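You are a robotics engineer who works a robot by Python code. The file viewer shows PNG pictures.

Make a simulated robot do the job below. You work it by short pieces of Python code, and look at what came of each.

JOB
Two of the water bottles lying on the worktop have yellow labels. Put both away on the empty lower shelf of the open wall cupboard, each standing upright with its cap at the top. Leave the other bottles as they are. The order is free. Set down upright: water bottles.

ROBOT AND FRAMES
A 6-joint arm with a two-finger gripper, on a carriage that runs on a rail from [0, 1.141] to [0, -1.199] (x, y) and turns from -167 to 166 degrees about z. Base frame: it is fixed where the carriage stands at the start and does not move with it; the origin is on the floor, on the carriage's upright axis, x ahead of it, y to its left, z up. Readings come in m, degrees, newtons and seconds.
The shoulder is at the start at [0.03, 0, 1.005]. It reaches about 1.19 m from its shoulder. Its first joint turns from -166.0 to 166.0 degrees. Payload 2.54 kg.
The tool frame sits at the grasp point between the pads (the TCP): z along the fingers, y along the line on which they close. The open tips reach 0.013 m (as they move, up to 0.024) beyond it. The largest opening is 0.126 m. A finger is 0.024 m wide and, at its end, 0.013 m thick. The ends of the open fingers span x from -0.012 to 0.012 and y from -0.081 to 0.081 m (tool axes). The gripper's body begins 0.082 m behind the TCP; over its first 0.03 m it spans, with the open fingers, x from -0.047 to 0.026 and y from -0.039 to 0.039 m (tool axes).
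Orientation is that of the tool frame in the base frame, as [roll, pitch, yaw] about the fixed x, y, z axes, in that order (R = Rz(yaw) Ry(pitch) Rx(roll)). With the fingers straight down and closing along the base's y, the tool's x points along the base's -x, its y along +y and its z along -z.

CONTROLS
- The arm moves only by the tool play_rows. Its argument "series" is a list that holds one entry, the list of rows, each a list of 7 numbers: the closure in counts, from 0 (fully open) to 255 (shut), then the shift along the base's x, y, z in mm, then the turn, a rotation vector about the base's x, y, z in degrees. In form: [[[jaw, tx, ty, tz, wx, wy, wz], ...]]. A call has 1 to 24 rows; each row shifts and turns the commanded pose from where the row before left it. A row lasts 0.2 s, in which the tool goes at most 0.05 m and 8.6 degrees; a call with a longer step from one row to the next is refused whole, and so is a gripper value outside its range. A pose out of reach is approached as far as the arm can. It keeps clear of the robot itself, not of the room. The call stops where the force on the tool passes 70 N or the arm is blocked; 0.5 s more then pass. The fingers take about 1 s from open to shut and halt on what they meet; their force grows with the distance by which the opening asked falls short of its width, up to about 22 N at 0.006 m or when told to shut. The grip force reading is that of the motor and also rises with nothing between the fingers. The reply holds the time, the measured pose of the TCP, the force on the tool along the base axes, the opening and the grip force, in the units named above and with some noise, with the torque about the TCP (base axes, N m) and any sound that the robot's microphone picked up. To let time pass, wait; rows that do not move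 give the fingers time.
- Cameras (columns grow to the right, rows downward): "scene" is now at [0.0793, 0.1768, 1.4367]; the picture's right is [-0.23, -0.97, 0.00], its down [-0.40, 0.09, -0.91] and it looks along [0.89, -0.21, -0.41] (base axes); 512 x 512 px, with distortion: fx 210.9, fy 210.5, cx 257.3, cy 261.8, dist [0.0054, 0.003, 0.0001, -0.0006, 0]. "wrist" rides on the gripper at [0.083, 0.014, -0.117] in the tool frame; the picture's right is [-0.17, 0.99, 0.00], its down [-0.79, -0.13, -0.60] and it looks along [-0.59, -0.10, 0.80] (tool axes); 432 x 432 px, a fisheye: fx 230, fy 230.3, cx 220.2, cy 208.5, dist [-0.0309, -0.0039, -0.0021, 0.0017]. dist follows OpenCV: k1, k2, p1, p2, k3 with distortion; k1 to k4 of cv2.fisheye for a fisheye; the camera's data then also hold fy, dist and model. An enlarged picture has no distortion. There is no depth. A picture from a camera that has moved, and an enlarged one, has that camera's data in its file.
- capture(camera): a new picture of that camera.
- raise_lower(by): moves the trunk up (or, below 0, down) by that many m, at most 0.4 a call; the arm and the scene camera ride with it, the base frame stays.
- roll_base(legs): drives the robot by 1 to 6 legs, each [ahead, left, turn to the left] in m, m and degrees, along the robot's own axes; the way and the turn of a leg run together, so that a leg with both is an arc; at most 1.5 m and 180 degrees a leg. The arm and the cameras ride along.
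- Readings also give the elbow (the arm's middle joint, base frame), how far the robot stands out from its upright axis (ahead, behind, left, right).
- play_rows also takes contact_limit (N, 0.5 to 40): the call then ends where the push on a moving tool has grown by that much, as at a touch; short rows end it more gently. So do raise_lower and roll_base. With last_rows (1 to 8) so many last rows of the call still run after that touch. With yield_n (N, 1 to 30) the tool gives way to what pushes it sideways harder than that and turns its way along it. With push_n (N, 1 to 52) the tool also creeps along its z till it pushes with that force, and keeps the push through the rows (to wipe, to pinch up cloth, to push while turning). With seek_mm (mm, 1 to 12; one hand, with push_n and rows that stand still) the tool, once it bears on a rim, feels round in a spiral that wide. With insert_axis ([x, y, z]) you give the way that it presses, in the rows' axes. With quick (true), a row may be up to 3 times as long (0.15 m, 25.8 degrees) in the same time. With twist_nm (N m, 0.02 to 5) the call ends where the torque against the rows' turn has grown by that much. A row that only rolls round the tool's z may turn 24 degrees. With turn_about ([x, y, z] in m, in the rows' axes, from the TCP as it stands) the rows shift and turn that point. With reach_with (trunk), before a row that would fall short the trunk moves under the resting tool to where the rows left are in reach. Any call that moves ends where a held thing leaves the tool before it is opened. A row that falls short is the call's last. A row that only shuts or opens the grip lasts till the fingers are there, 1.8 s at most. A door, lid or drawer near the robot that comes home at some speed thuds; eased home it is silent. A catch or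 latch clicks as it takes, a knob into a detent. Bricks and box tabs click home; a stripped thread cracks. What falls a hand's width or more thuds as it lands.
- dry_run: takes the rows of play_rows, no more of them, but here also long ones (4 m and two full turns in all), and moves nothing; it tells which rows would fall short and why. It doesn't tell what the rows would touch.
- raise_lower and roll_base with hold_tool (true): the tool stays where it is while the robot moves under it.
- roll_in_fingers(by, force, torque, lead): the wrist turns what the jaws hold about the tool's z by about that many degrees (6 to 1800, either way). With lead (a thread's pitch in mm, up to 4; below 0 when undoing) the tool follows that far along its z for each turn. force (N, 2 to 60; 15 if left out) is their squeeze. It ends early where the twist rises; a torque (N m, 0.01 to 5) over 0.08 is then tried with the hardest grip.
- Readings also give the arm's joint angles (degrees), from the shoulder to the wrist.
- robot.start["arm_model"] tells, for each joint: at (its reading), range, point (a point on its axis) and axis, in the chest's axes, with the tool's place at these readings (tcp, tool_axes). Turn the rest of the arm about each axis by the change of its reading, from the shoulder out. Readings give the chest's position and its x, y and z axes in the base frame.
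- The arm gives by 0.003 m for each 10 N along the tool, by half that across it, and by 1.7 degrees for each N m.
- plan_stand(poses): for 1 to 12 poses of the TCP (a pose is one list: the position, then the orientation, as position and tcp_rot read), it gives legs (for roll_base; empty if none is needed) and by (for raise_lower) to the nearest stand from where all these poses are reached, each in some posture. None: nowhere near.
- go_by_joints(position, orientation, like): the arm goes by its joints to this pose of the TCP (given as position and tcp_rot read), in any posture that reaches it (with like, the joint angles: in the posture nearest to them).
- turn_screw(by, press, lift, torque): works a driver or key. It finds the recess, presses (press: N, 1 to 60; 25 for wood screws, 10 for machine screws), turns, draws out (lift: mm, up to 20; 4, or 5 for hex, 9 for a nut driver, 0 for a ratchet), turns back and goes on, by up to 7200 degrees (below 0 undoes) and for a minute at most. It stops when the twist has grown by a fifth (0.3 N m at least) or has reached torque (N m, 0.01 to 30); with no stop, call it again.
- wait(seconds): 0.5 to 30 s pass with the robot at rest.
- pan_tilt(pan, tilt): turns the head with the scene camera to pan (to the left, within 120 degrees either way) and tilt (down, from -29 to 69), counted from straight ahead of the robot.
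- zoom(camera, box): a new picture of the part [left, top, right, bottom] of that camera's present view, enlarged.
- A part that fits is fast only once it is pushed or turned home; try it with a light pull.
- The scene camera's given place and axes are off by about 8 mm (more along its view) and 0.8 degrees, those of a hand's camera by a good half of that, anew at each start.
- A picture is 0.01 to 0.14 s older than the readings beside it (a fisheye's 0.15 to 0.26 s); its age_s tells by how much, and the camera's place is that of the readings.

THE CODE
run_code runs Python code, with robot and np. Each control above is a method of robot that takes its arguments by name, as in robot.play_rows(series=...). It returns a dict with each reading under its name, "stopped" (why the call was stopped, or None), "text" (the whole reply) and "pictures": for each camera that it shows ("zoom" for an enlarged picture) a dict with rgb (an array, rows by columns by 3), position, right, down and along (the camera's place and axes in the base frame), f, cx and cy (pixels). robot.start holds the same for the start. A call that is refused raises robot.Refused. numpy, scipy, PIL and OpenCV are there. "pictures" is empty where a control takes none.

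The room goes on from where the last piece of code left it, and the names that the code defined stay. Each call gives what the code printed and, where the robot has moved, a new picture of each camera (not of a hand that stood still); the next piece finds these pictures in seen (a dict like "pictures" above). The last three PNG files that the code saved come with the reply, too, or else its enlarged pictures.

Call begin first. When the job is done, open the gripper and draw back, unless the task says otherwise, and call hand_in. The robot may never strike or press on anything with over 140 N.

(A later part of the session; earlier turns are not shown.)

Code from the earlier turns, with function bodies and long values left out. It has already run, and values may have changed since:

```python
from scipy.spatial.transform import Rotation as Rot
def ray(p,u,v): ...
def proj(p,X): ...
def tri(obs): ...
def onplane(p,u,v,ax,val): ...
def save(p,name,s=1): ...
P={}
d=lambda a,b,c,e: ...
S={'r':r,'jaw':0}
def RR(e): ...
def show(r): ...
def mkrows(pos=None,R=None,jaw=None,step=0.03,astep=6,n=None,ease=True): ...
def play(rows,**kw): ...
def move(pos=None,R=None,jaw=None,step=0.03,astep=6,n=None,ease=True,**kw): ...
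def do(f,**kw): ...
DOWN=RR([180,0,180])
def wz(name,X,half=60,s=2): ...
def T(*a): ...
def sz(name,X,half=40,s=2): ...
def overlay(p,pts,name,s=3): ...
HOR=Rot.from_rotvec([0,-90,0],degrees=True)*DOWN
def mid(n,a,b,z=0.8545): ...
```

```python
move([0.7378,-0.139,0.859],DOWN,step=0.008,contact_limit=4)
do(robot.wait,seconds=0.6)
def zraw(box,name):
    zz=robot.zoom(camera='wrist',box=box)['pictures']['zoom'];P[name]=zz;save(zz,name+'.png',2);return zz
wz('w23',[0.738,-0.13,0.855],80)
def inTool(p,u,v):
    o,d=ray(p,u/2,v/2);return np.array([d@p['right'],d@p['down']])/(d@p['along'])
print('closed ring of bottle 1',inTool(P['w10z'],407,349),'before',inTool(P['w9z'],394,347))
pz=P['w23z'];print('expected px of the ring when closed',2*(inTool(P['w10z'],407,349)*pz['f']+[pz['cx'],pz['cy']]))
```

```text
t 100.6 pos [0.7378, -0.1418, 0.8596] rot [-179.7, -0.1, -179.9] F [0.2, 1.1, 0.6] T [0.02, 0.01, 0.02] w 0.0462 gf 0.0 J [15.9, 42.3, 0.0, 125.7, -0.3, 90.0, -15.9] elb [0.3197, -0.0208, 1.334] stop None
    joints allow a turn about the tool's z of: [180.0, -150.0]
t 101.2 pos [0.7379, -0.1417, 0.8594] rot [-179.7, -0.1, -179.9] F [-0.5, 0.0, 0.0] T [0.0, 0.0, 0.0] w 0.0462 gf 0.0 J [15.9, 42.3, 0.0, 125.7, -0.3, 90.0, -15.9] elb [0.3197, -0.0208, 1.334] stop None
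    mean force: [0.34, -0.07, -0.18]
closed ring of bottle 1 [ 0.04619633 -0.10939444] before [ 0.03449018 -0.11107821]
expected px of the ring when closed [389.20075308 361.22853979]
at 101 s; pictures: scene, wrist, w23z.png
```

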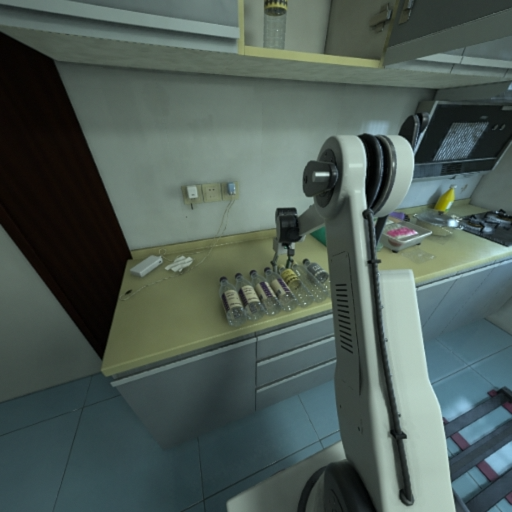

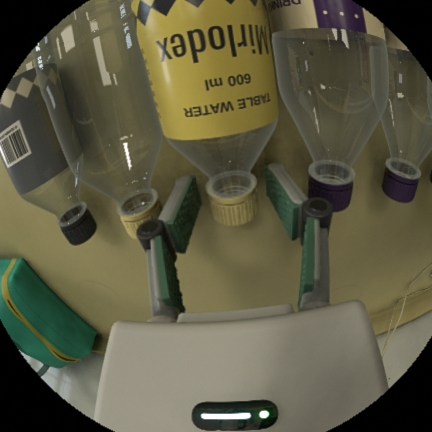

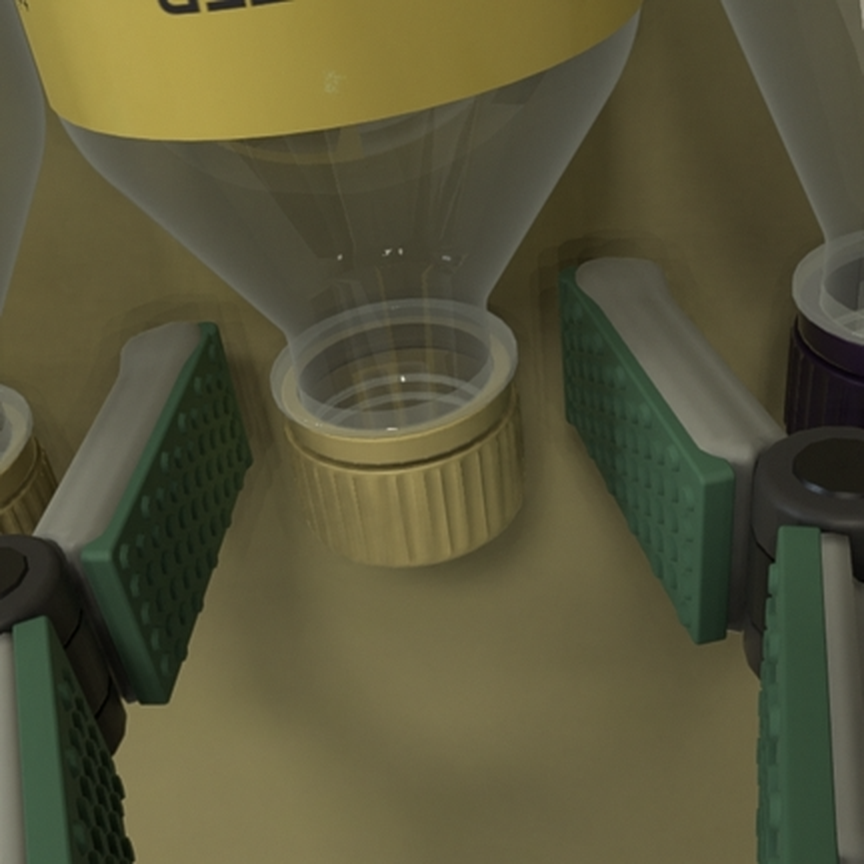

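```python
_=sz('s23',[0.65,-0.13,0.87],45)
play([[j,0,0,0,0,0,0] for j in [170,182,194,210,255,255,255]])
wz('w24',[0.738,-0.13,0.855],80)
play([[255,0,0,k,0,0,0] for k in [1,2,2,2,2,2,2,2]])
do(robot.wait,seconds=0.8)
_=sz('s24',[0.65,-0.13,0.87],45)
```

```text
t 103.0 pos [0.7379, -0.1417, 0.8597] rot [-179.7, -0.1, -179.9] F [0.0, -0.3, 0.3] T [0.03, 0.01, 0.02] w 0.0244 gf 20.7 J [15.9, 42.3, 0.0, 125.7, -0.3, 90.0, -15.9] elb [0.3197, -0.0208, 1.334] stop None
    mean force: [0.06, -0.03, 0.32]
    joints allow a turn about the tool's z of: [180.0, -150.0]
t 104.9 pos [0.7373, -0.1406, 0.8727] rot [-179.7, -0.1, -179.9] F [0.6, -0.3, -0.2] T [-0.01, -0.02, -0.01] w 0.0244 gf 20.9 J [15.9, 41.1, 0.0, 124.3, -0.3, 90.0, -15.9] elb [0.3125, -0.0183, 1.3415] stop None
    joints allow a turn about the tool's z of: [180.0, -150.0]
t 105.7 pos [0.7374, -0.1407, 0.8727] rot [-179.7, -0.1, -179.9] F [0.4, 1.5, -0.4] T [0.0, -0.02, 0.01] w 0.0244 gf 21.7 J [15.9, 41.1, 0.0, 124.2, -0.3, 90.0, -15.9] elb [0.3125, -0.0183, 1.3415] stop None
    mean force: [0.01, 0.17, 0.09]
at 106 s; pictures: scene, wrist, s23z.png, w24z.png, s24z.png
```

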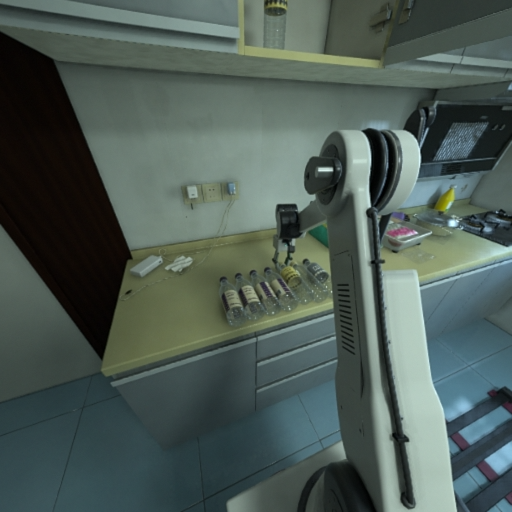

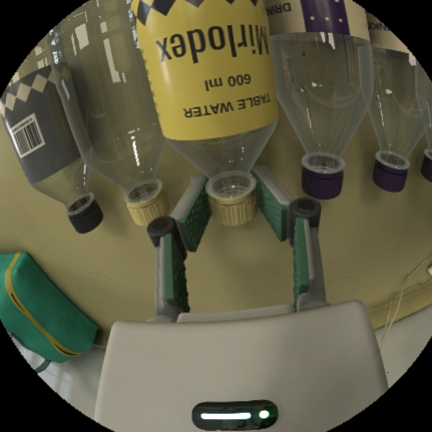

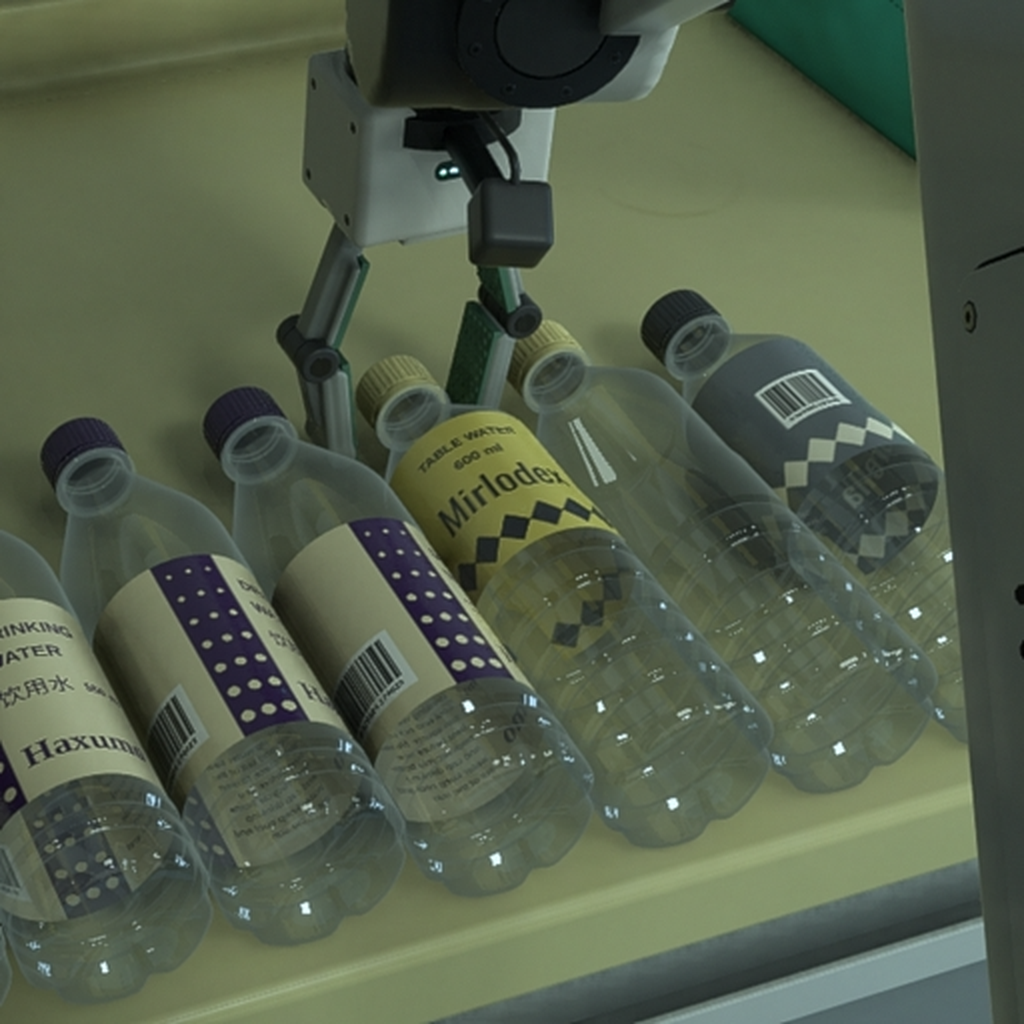

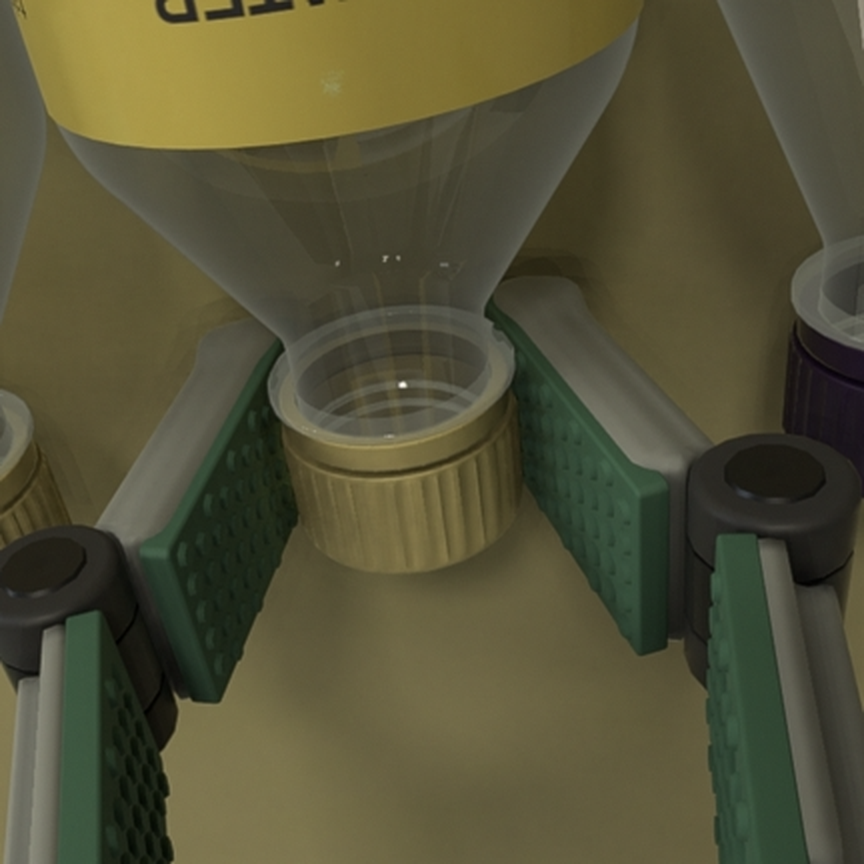

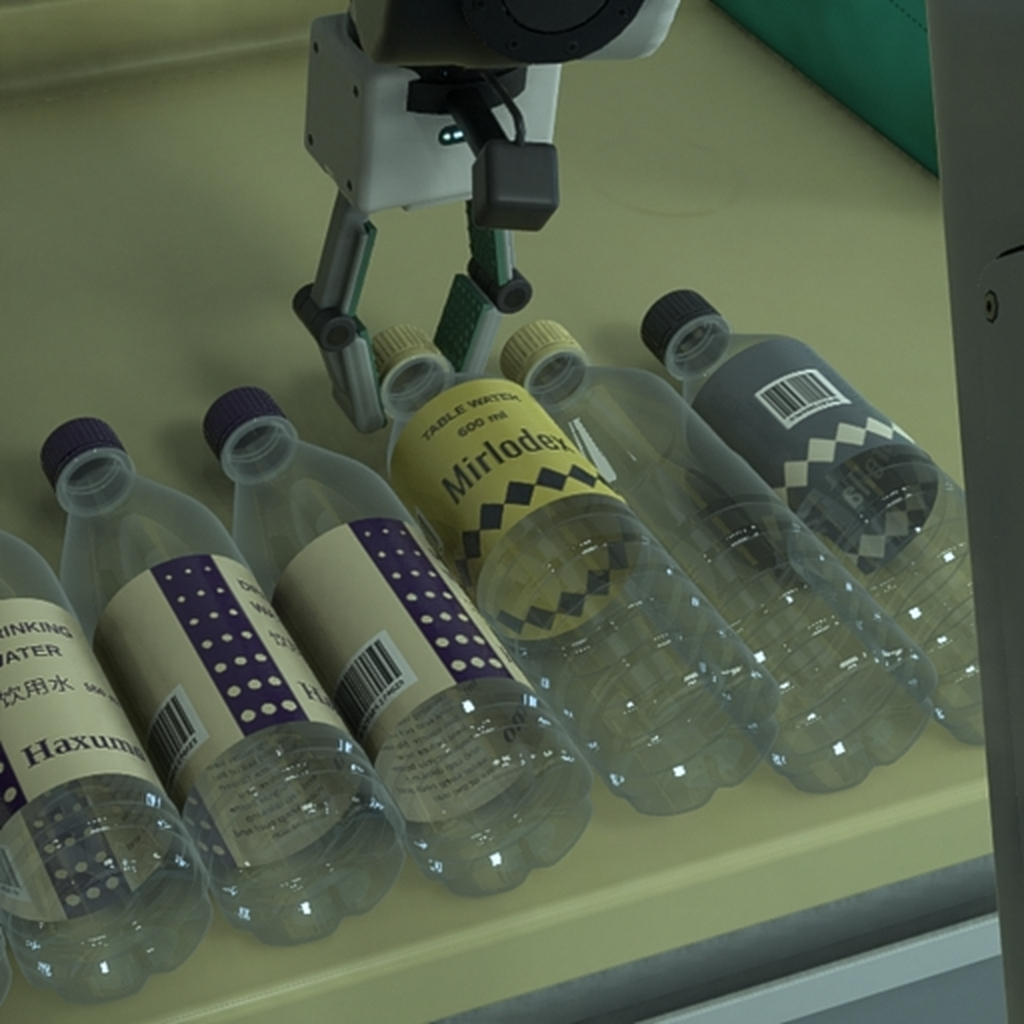

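```python
play([[255,0,0,k,0,0,0] for k in [2,3,4,5,6,8,10,10,10,10,8,4]])
move([0.68,-0.135,1.08],DOWN,step=0.025)
rows=mkrows([0.64,-0.12,1.30],HOR,astep=4.5)
t=robot.dry_run(series=[rows])['text'];print(len(rows),t)
if 'every row is in reach' in t:
    play(rows)
    do(robot.wait,seconds=0.6)
    robot.pan_tilt(pan=-22,tilt=15)
    _=sz('s25',[0.64,-0.12,1.15],85)
# bracket: rays in the frame of the wrist centre, turned by joint 1
A=np.zeros((3,3));b=np.zeros(3)
for n,u,v,w,j1 in [('s14',421,166,[0.404,-0.12,1.80],25.9),('s15',348,201,[0.566,-0.119,1.786],18.7),('s16',328,214,[0.638,-0.1195,1.7725],16.8)]:
    o,d=ray(P[n],u,v);Rj=Rot.from_euler('z',j1,degrees=True);o=Rj.apply(o-np.array(w));d=Rj.apply(d)
    M=np.eye(3)-np.outer(d,d);A+=M;b+=M@o
print('bracket tip',np.linalg.solve(A,b))
```

```text
t 108.5 pos [0.7377, -0.1412, 0.9543] rot [-179.7, -0.1, -179.9] F [0.3, 0.1, -0.3] T [0.0, -0.06, 0.03] w 0.0244 gf 21.2 J [15.9, 36.0, 0.0, 115.4, -0.3, 90.0, -15.9] elb [0.2834, -0.0108, 1.3654] stop None
    joints allow a turn about the tool's z of: [180.0, -150.0]
t 110.6 pos [0.6796, -0.1335, 1.0787] rot [179.9, 0.2, -179.9] F [-0.1, -0.7, 0.1] T [0.0, -0.01, 0.01] w 0.0244 gf 21.0 J [16.9, 23.3, 0.0, 104.0, 0.2, 89.8, -16.9] elb [0.2007, 0.0095, 1.4167] stop None
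    joints allow a turn about the tool's z of: [190.0, -150.0]
22 every row is in reach
t 115.4 pos [0.6403, -0.1214, 1.302] rot [150.9, 89.6, 150.9] F [-0.4, -0.4, 0.7] T [-0.01, 0.02, -0.01] w 0.0244 gf 21.6 J [26.0, -9.1, 0.0, 110.3, 89.4, 25.9, -89.3] elb [-0.0337, 0.0936, 1.4457] stop None
    joints allow a turn about the tool's z of: [260.0, -80.0]
t 116.0 pos [0.6404, -0.1214, 1.302] rot [152.5, 89.7, 152.5] F [0.1, 0.5, -0.1] T [0.0, 0.01, 0.01] w 0.0244 gf 21.3 J [26.0, -9.1, 0.0, 110.3, 89.4, 25.9, -89.3] elb [-0.0345, 0.0935, 1.4458] stop None
    mean force: [0.21, 0.31, -0.1]
bracket tip [-0.07874926 -0.08078964  0.07844598]
at 117 s; pictures: scene, wrist, s25z.png
```

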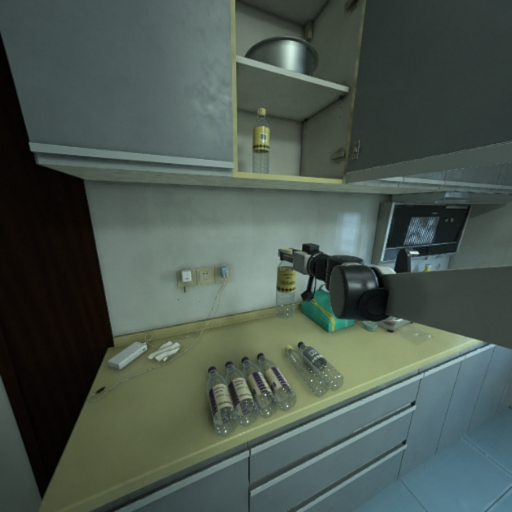

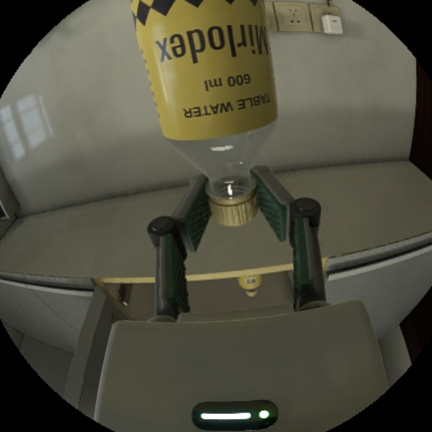

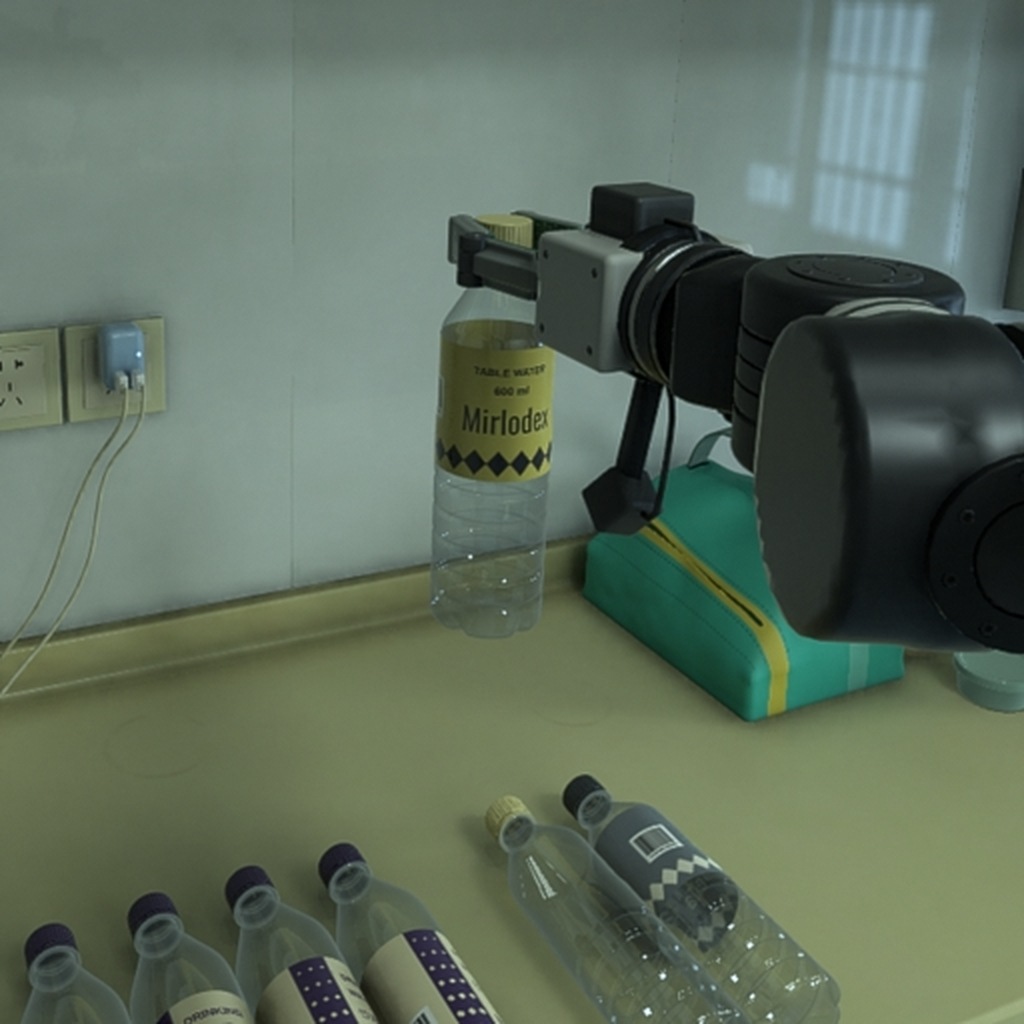

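```python
do(robot.roll_base,legs=[[0,-0.12,0]])
do(robot.raise_lower,by=0.24,contact_limit=8)
if not S['r']['stopped']:
    move([0.64,-0.24,1.788],HOR,step=0.025)
    move([0.71,-0.24,1.788],HOR,step=0.02)
do(robot.wait,seconds=0.6)
robot.pan_tilt(pan=-22,tilt=0)
_=sz('s26',[0.78,-0.2,1.7],75)
```

```text
t 121.8 pos [0.6396, -0.2423, 1.3019] rot [148.8, 89.7, 148.9] F [-0.2, -0.4, -0.4] T [0.0, -0.02, 0.03] w 0.0244 gf 21.7 J [26.0, -9.1, 0.0, 110.3, 89.4, 26.0, -89.3] elb [-0.0338, -0.0294, 1.4468] stop None
t 137.3 pos [0.6404, -0.2399, 1.5412] rot [153.9, 89.7, 153.9] F [0.2, 0.8, -1.1] T [0.0, 0.02, -0.01] w 0.0244 gf 21.1 J [25.9, -9.3, 0.0, 109.9, 89.4, 25.8, -89.3] elb [-0.0352, -0.0267, 1.6805] stop None
t 140.2 pos [0.6393, -0.2405, 1.7877] rot [-169.8, 89.8, -169.7] F [-0.4, -0.5, 0.0] T [-0.02, 0.02, -0.01] w 0.0244 gf 20.9 J [26.0, -10.7, 0.0, 74.9, 89.6, 26.0, -89.7] elb [-0.0425, -0.0214, 1.6824] stop None
    joints allow a turn about the tool's z of: [260.0, -80.0]
t 141.9 pos [0.7113, -0.2406, 1.7884] rot [-159.7, 89.9, -159.7] F [0.2, -0.5, -0.5] T [-0.02, 0.0, -0.02] w 0.0244 gf 20.9 J [22.3, -2.5, 0.0, 75.9, 89.6, 22.2, -89.7] elb [0.0117, -0.0499, 1.6886] stop None
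    joints allow a turn about the tool's z of: [260.0, -80.0]
t 142.5 pos [0.7113, -0.2407, 1.7884] rot [-158.2, 89.9, -158.2] F [-1.1, 0.5, 0.0] T [0.01, 0.02, -0.03] w 0.0244 gf 21.1 J [22.3, -2.5, 0.0, 75.9, 89.7, 22.2, -89.7] elb [0.0117, -0.0499, 1.6886] stop None
    mean force: [0.07, 0.12, -0.08]
at 144 s; pictures: scene, wrist, s26z.png
```

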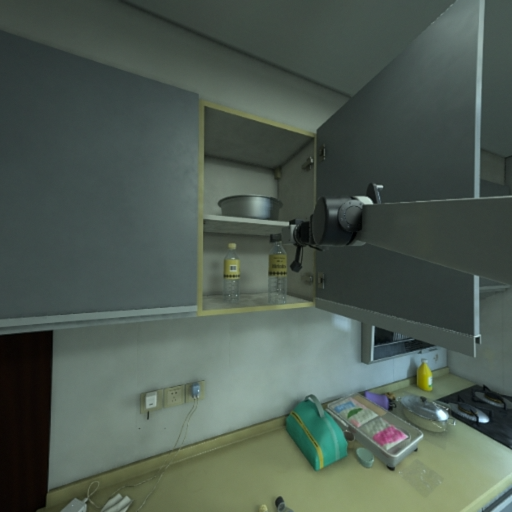

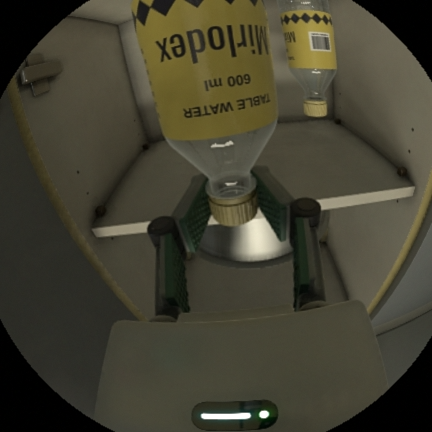

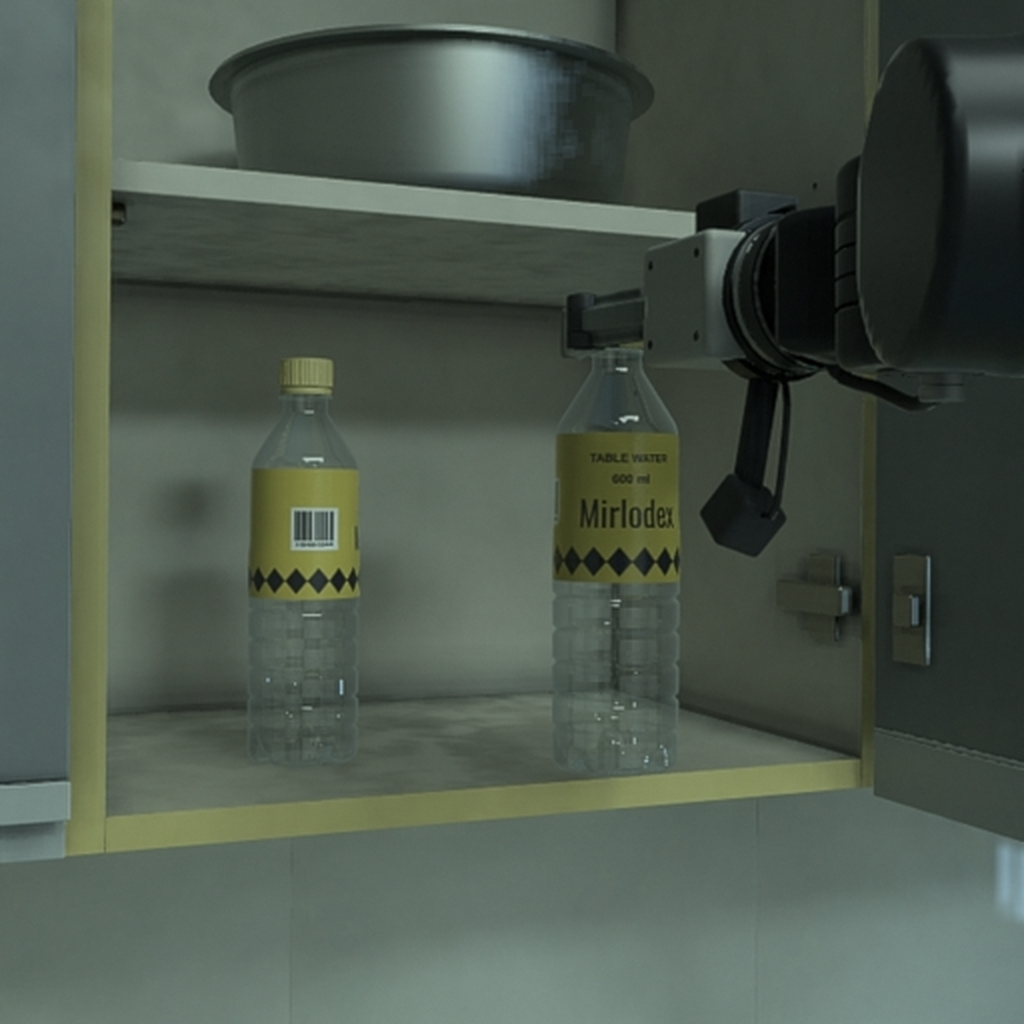

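```python
r=move([0.81,-0.24,1.787],HOR,step=0.012,contact_limit=4)
if not r['stopped']: r=move([0.875,-0.24,1.783],HOR,step=0.012,contact_limit=4)
if not r['stopped']:
    do(robot.wait,seconds=0.6)
    r=play([[255,0,0,-1,0,0,0]]*22,contact_limit=2.5)
    do(robot.wait,seconds=1.0)
_=sz('s27',[0.87,-0.2,1.68],55)
```

```text
t 148.2 pos [0.8096, -0.2394, 1.7862] rot [23.8, 89.6, 23.8] F [-0.4, 0.3, 0.1] T [-0.01, 0.01, 0.03] w 0.0244 gf 20.8 J [18.5, 9.4, 0.0, 75.6, 91.1, 18.5, -90.9] elb [0.1009, -0.0798, 1.6856] stop None
    joints allow a turn about the tool's z of: [260.0, -80.0]
t 151.4 pos [0.8739, -0.2398, 1.7841] rot [-67.6, 89.6, -67.6] F [0.7, -0.7, -0.3] T [0.01, 0.01, 0.03] w 0.0244 gf 21.7 J [16.7, 18.2, 0.0, 73.5, 90.5, 16.6, -90.8] elb [0.1653, -0.0995, 1.6688] stop None
    joints allow a turn about the tool's z of: [260.0, -80.0]
t 152.0 pos [0.8738, -0.2397, 1.7842] rot [-67.3, 89.7, -67.3] F [-0.8, -0.8, -1.0] T [0.01, -0.03, 0.02] w 0.0244 gf 21.4 J [16.7, 18.2, 0.0, 73.5, 90.5, 16.6, -90.8] elb [0.1653, -0.0995, 1.6688] stop None
    mean force: [0.04, 0.06, -0.4]
t 155.5 pos [0.8752, -0.2404, 1.7715] rot [-65.2, 89.8, -65.2] F [-0.3, 0.5, 0.1] T [0.02, -0.03, -0.01] w 0.0244 gf 21.8 J [16.7, 17.8, 0.0, 75.4, 90.4, 16.7, -90.7] elb [0.1627, -0.1007, 1.6667] stop stopped in row 15: the force on the tool changed by as much as was asked; the commanded pose now lies on the row's line, as far along as the tool got
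    joints allow a turn about the tool's z of: [260.0, -80.0]
    stopped in row 15: the force on the tool changed by as much as was asked; the commanded pose now lies on the row's line, as far along as the tool got
t 156.5 pos [0.8751, -0.2404, 1.7715] rot [-62.5, 89.7, -62.4] F [-1.1, -1.0, 0.1] T [0.04, 0.01, 0.02] w 0.0244 gf 21.4 J [16.7, 17.8, 0.0, 75.5, 90.5, 16.7, -90.8] elb [0.1627, -0.1007, 1.6667] stop None
    mean force: [-0.02, -0.04, 0.53]
at 157 s; pictures: scene, wrist, s27z.png
```

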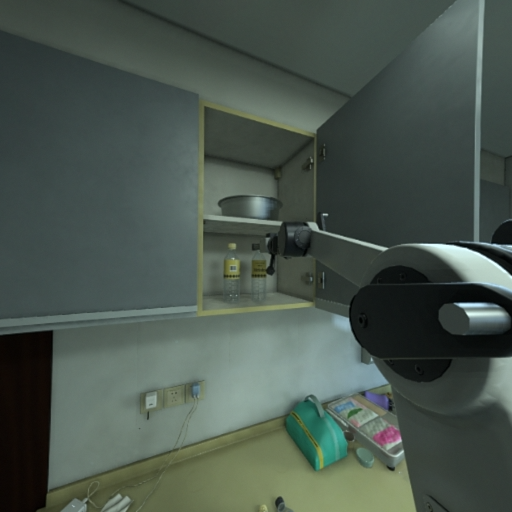

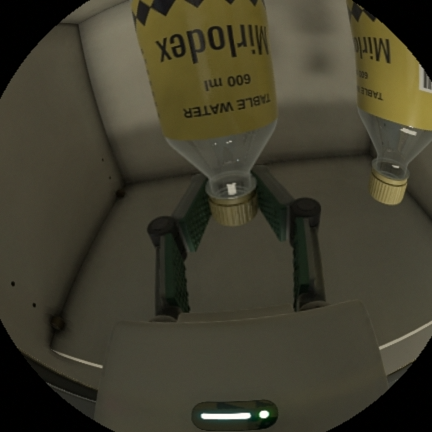

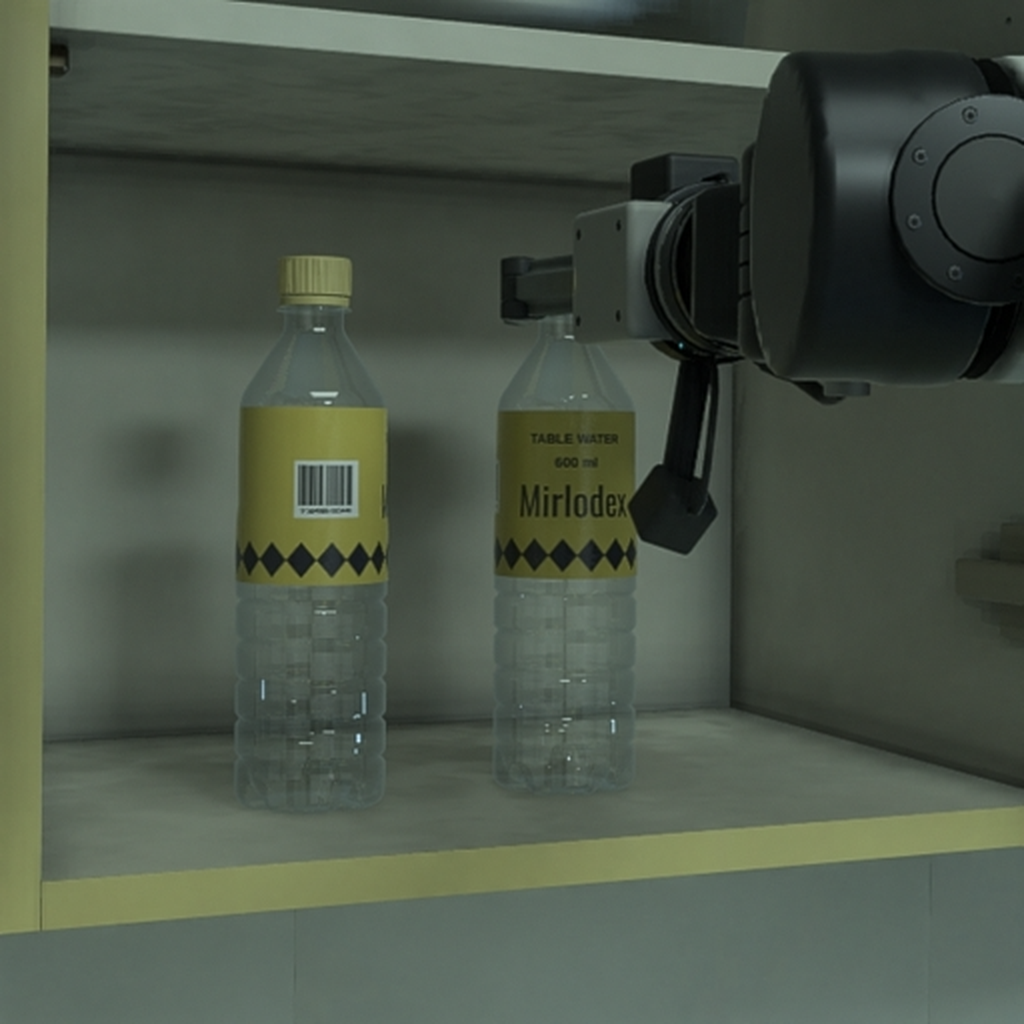

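```python
play([[j,0,0,0,0,0,0] for j in [215,205,198,190,180,165,150,135,120,120]])
do(robot.wait,seconds=1.0)
```

```text
t 159.9 pos [0.8752, -0.2404, 1.7715] rot [-60.9, 89.7, -60.8] F [-0.6, 0.0, -0.3] T [-0.02, 0.01, 0.02] w 0.065 gf 0.2 J [16.7, 17.8, 0.0, 75.5, 90.5, 16.7, -90.8] elb [0.1627, -0.1007, 1.6667] stop None
    mean force: [-0.05, 0.03, -0.18]
    joints allow a turn about the tool's z of: [260.0, -80.0]
t 160.9 pos [0.8752, -0.2404, 1.7715] rot [-60.8, 89.7, -60.8] F [0.3, -0.3, 0.3] T [-0.03, 0.03, 0.0] w 0.065 gf 0.2 J [16.7, 17.8, 0.0, 75.5, 90.5, 16.7, -90.8] elb [0.1627, -0.1007, 1.6667] stop None
    mean force: [-0.14, -0.06, 0.05]
at 161 s; pictures: scene, wrist
```

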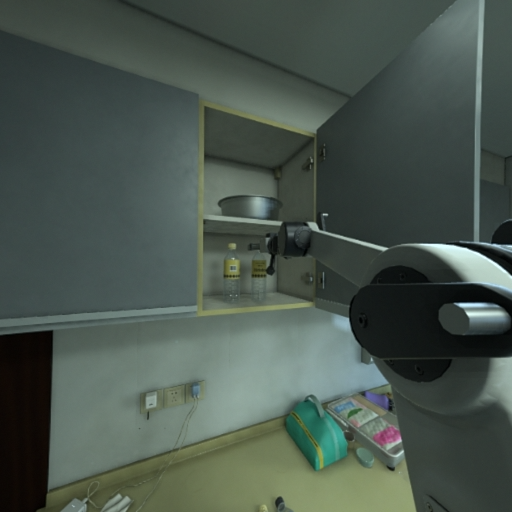

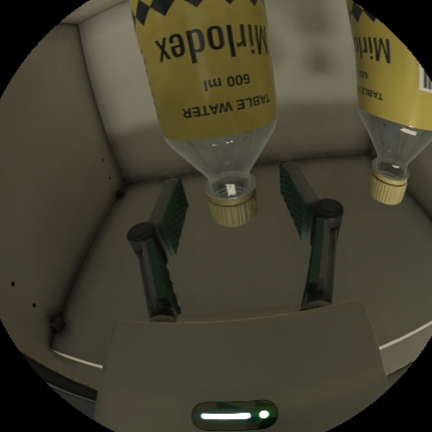

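```python
move([0.81,-0.2404,1.7715],None,step=0.012)
move([0.64,-0.24,1.7715],HOR,step=0.03)
move([0.64,-0.24,1.54],HOR,step=0.035,jaw=0)
do(robot.wait,seconds=2)
_=sz('s28',[0.87,-0.2,1.72],70)
do(robot.raise_lower,by=-0.24)
do(robot.roll_base,legs=[[0,0.06,0]])
robot.pan_tilt(pan=-13.1,tilt=24)
do(robot.wait,seconds=1)
P['zbE']=robot.zoom(camera='scene',box=[190,260,370,440])['pictures']['zoom'];save(P['zbE'],'zbE.png',2)
```

```text
t 163.1 pos [0.8097, -0.2405, 1.7712] rot [-60.6, 89.6, -60.4] F [-0.1, 0.2, 0.5] T [0.04, 0.0, -0.01] w 0.065 gf 0.0 J [18.6, 9.0, 0.0, 77.7, 90.5, 18.6, -90.7] elb [0.0917, -0.0815, 1.6826] stop None
    joints allow a turn about the tool's z of: [260.0, -80.0]
t 165.2 pos [0.6416, -0.2386, 1.7723] rot [103.4, 89.6, 103.3] F [0.1, 1.2, 0.0] T [-0.02, 0.02, 0.0] w 0.065 gf 0.0 J [25.8, -11.1, 0.0, 77.1, 89.8, 25.8, -89.5] elb [-0.0448, -0.0217, 1.6822] stop None
    joints allow a turn about the tool's z of: [260.0, -80.0]
t 167.5 pos [0.6381, -0.2414, 1.5389] rot [-123.7, 89.9, -123.7] F [-0.3, -0.8, -0.3] T [0.0, -0.02, 0.01] w 0.1246 gf 0.1 J [26.3, -9.2, 0.0, 110.4, 89.9, 26.2, -90.0] elb [-0.0338, -0.0265, 1.6824] stop None
    joints allow a turn about the tool's z of: [260.0, -80.0]
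t 169.5 pos [0.6381, -0.2415, 1.5389] rot [-156.1, 89.7, -156.1] F [1.1, -0.1, 0.3] T [0.01, 0.01, -0.02] w 0.1246 gf 0.0 J [26.3, -9.3, 0.0, 110.3, 89.6, 26.2, -89.7] elb [-0.0338, -0.0265, 1.6824] stop None
    mean force: [0.21, -0.1, -0.05]
t 173.0 pos [0.6391, -0.2419, 1.2995] rot [-154.0, 89.7, -154.0] F [0.6, -0.2, -0.1] T [0.02, 0.0, -0.01] w 0.1246 gf 0.0 J [26.3, -9.2, 0.0, 110.4, 89.6, 26.2, -89.7] elb [-0.0333, -0.0269, 1.4455] stop None
t 174.3 pos [0.639, -0.1808, 1.3001] rot [-158.8, 89.8, -158.9] F [0.0, -0.3, -0.4] T [0.0, 0.01, 0.01] w 0.1246 gf 0.0 J [26.3, -9.2, 0.0, 110.5, 89.6, 26.2, -89.7] elb [-0.0327, 0.0346, 1.4424] stop None
t 176.6 pos [0.6378, -0.1799, 1.2994] rot [-156.4, 89.8, -156.5] F [0.2, 0.5, 0.2] T [0.0, 0.02, -0.02] w 0.1246 gf 0.0 J [26.3, -9.2, 0.0, 110.5, 89.6, 26.2, -89.7] elb [-0.0369, 0.0337, 1.4446] stop None
    mean force: [-0.1, 0.11, -0.06]
at 177 s; pictures: scene, wrist, s28z.png, zbE.png
```

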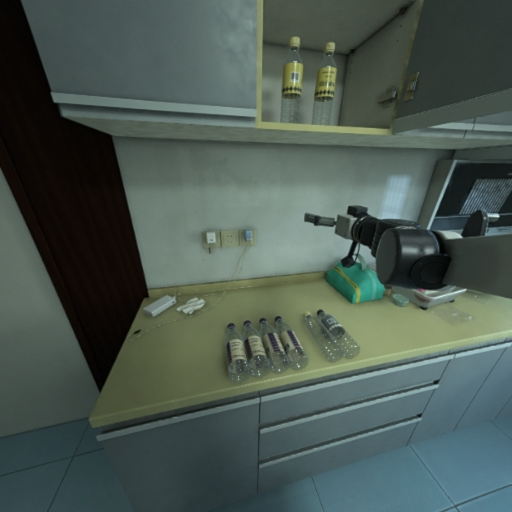

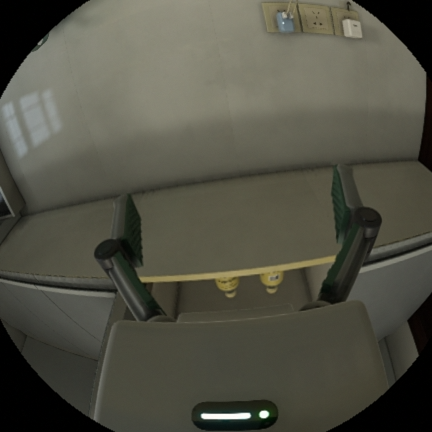

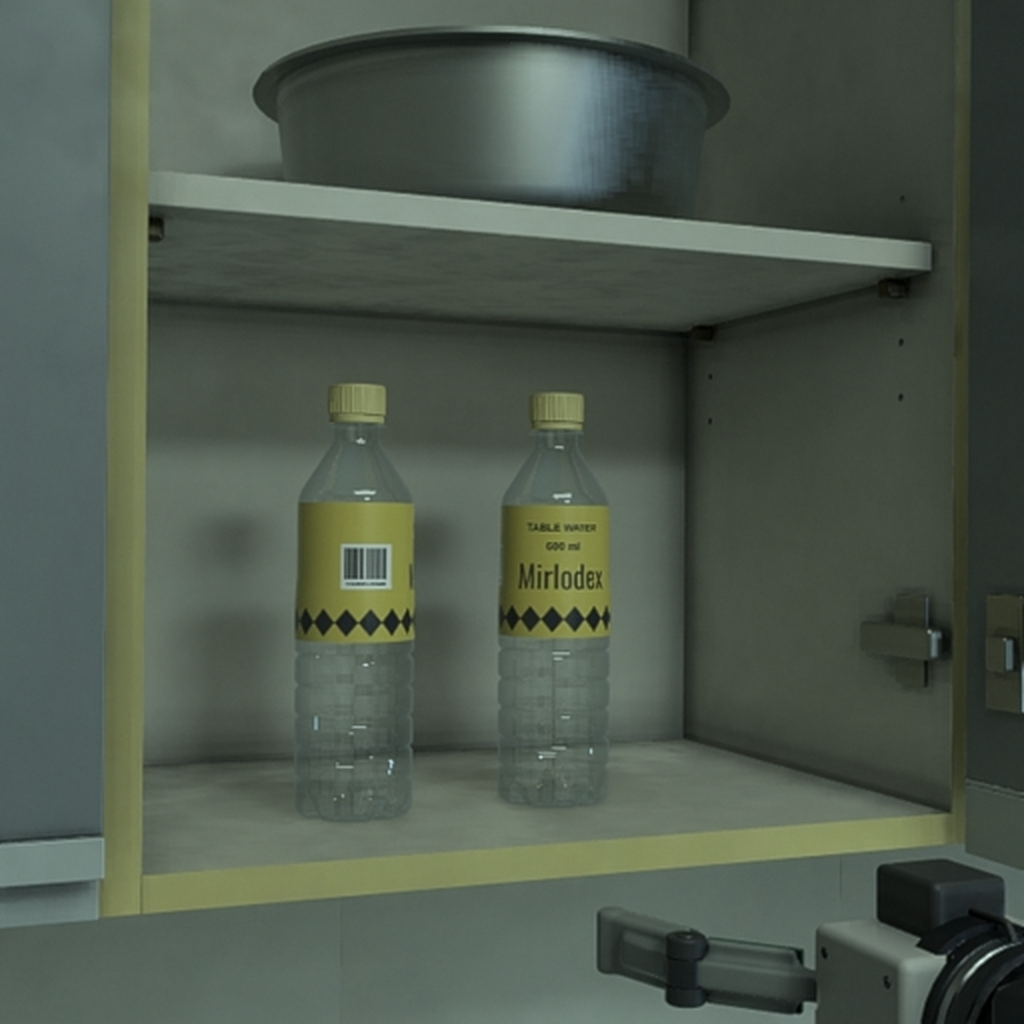

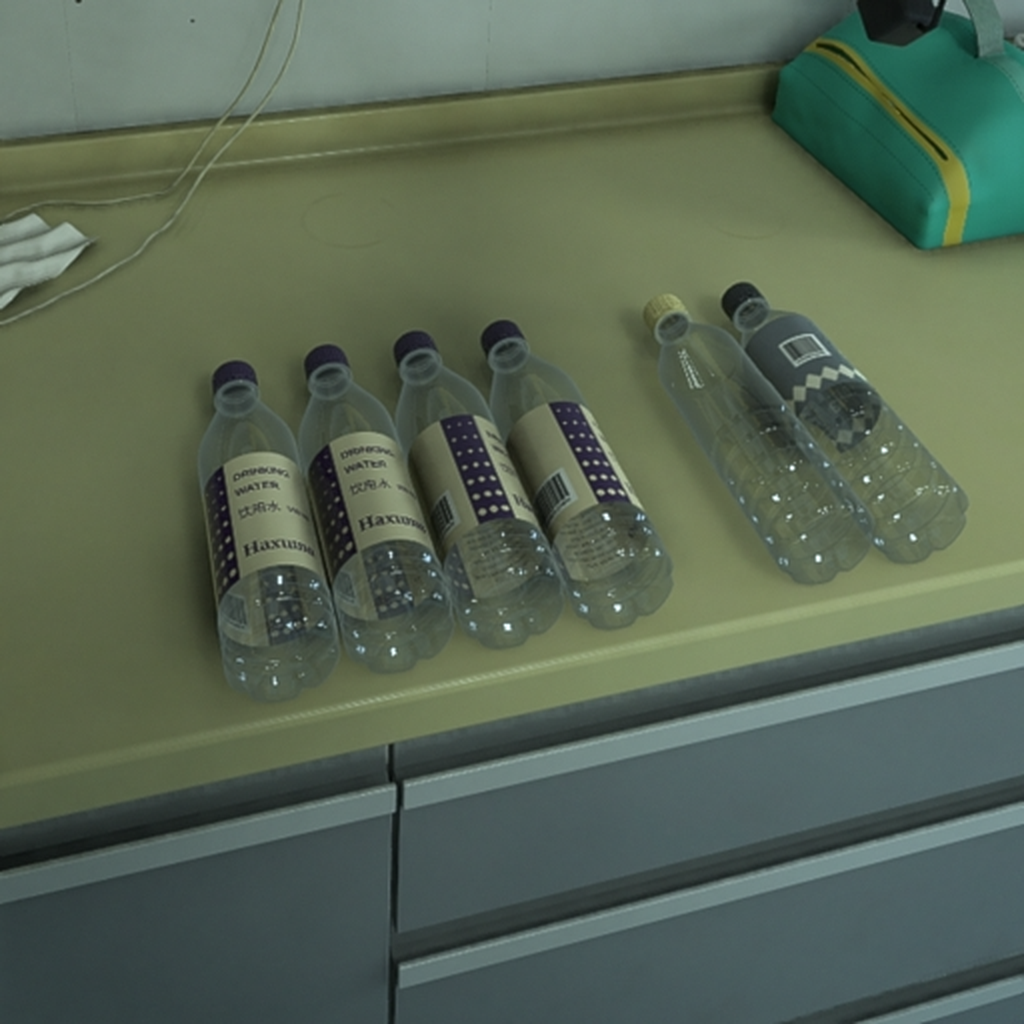

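Request:
hand_in()

```text
Handed in.
```

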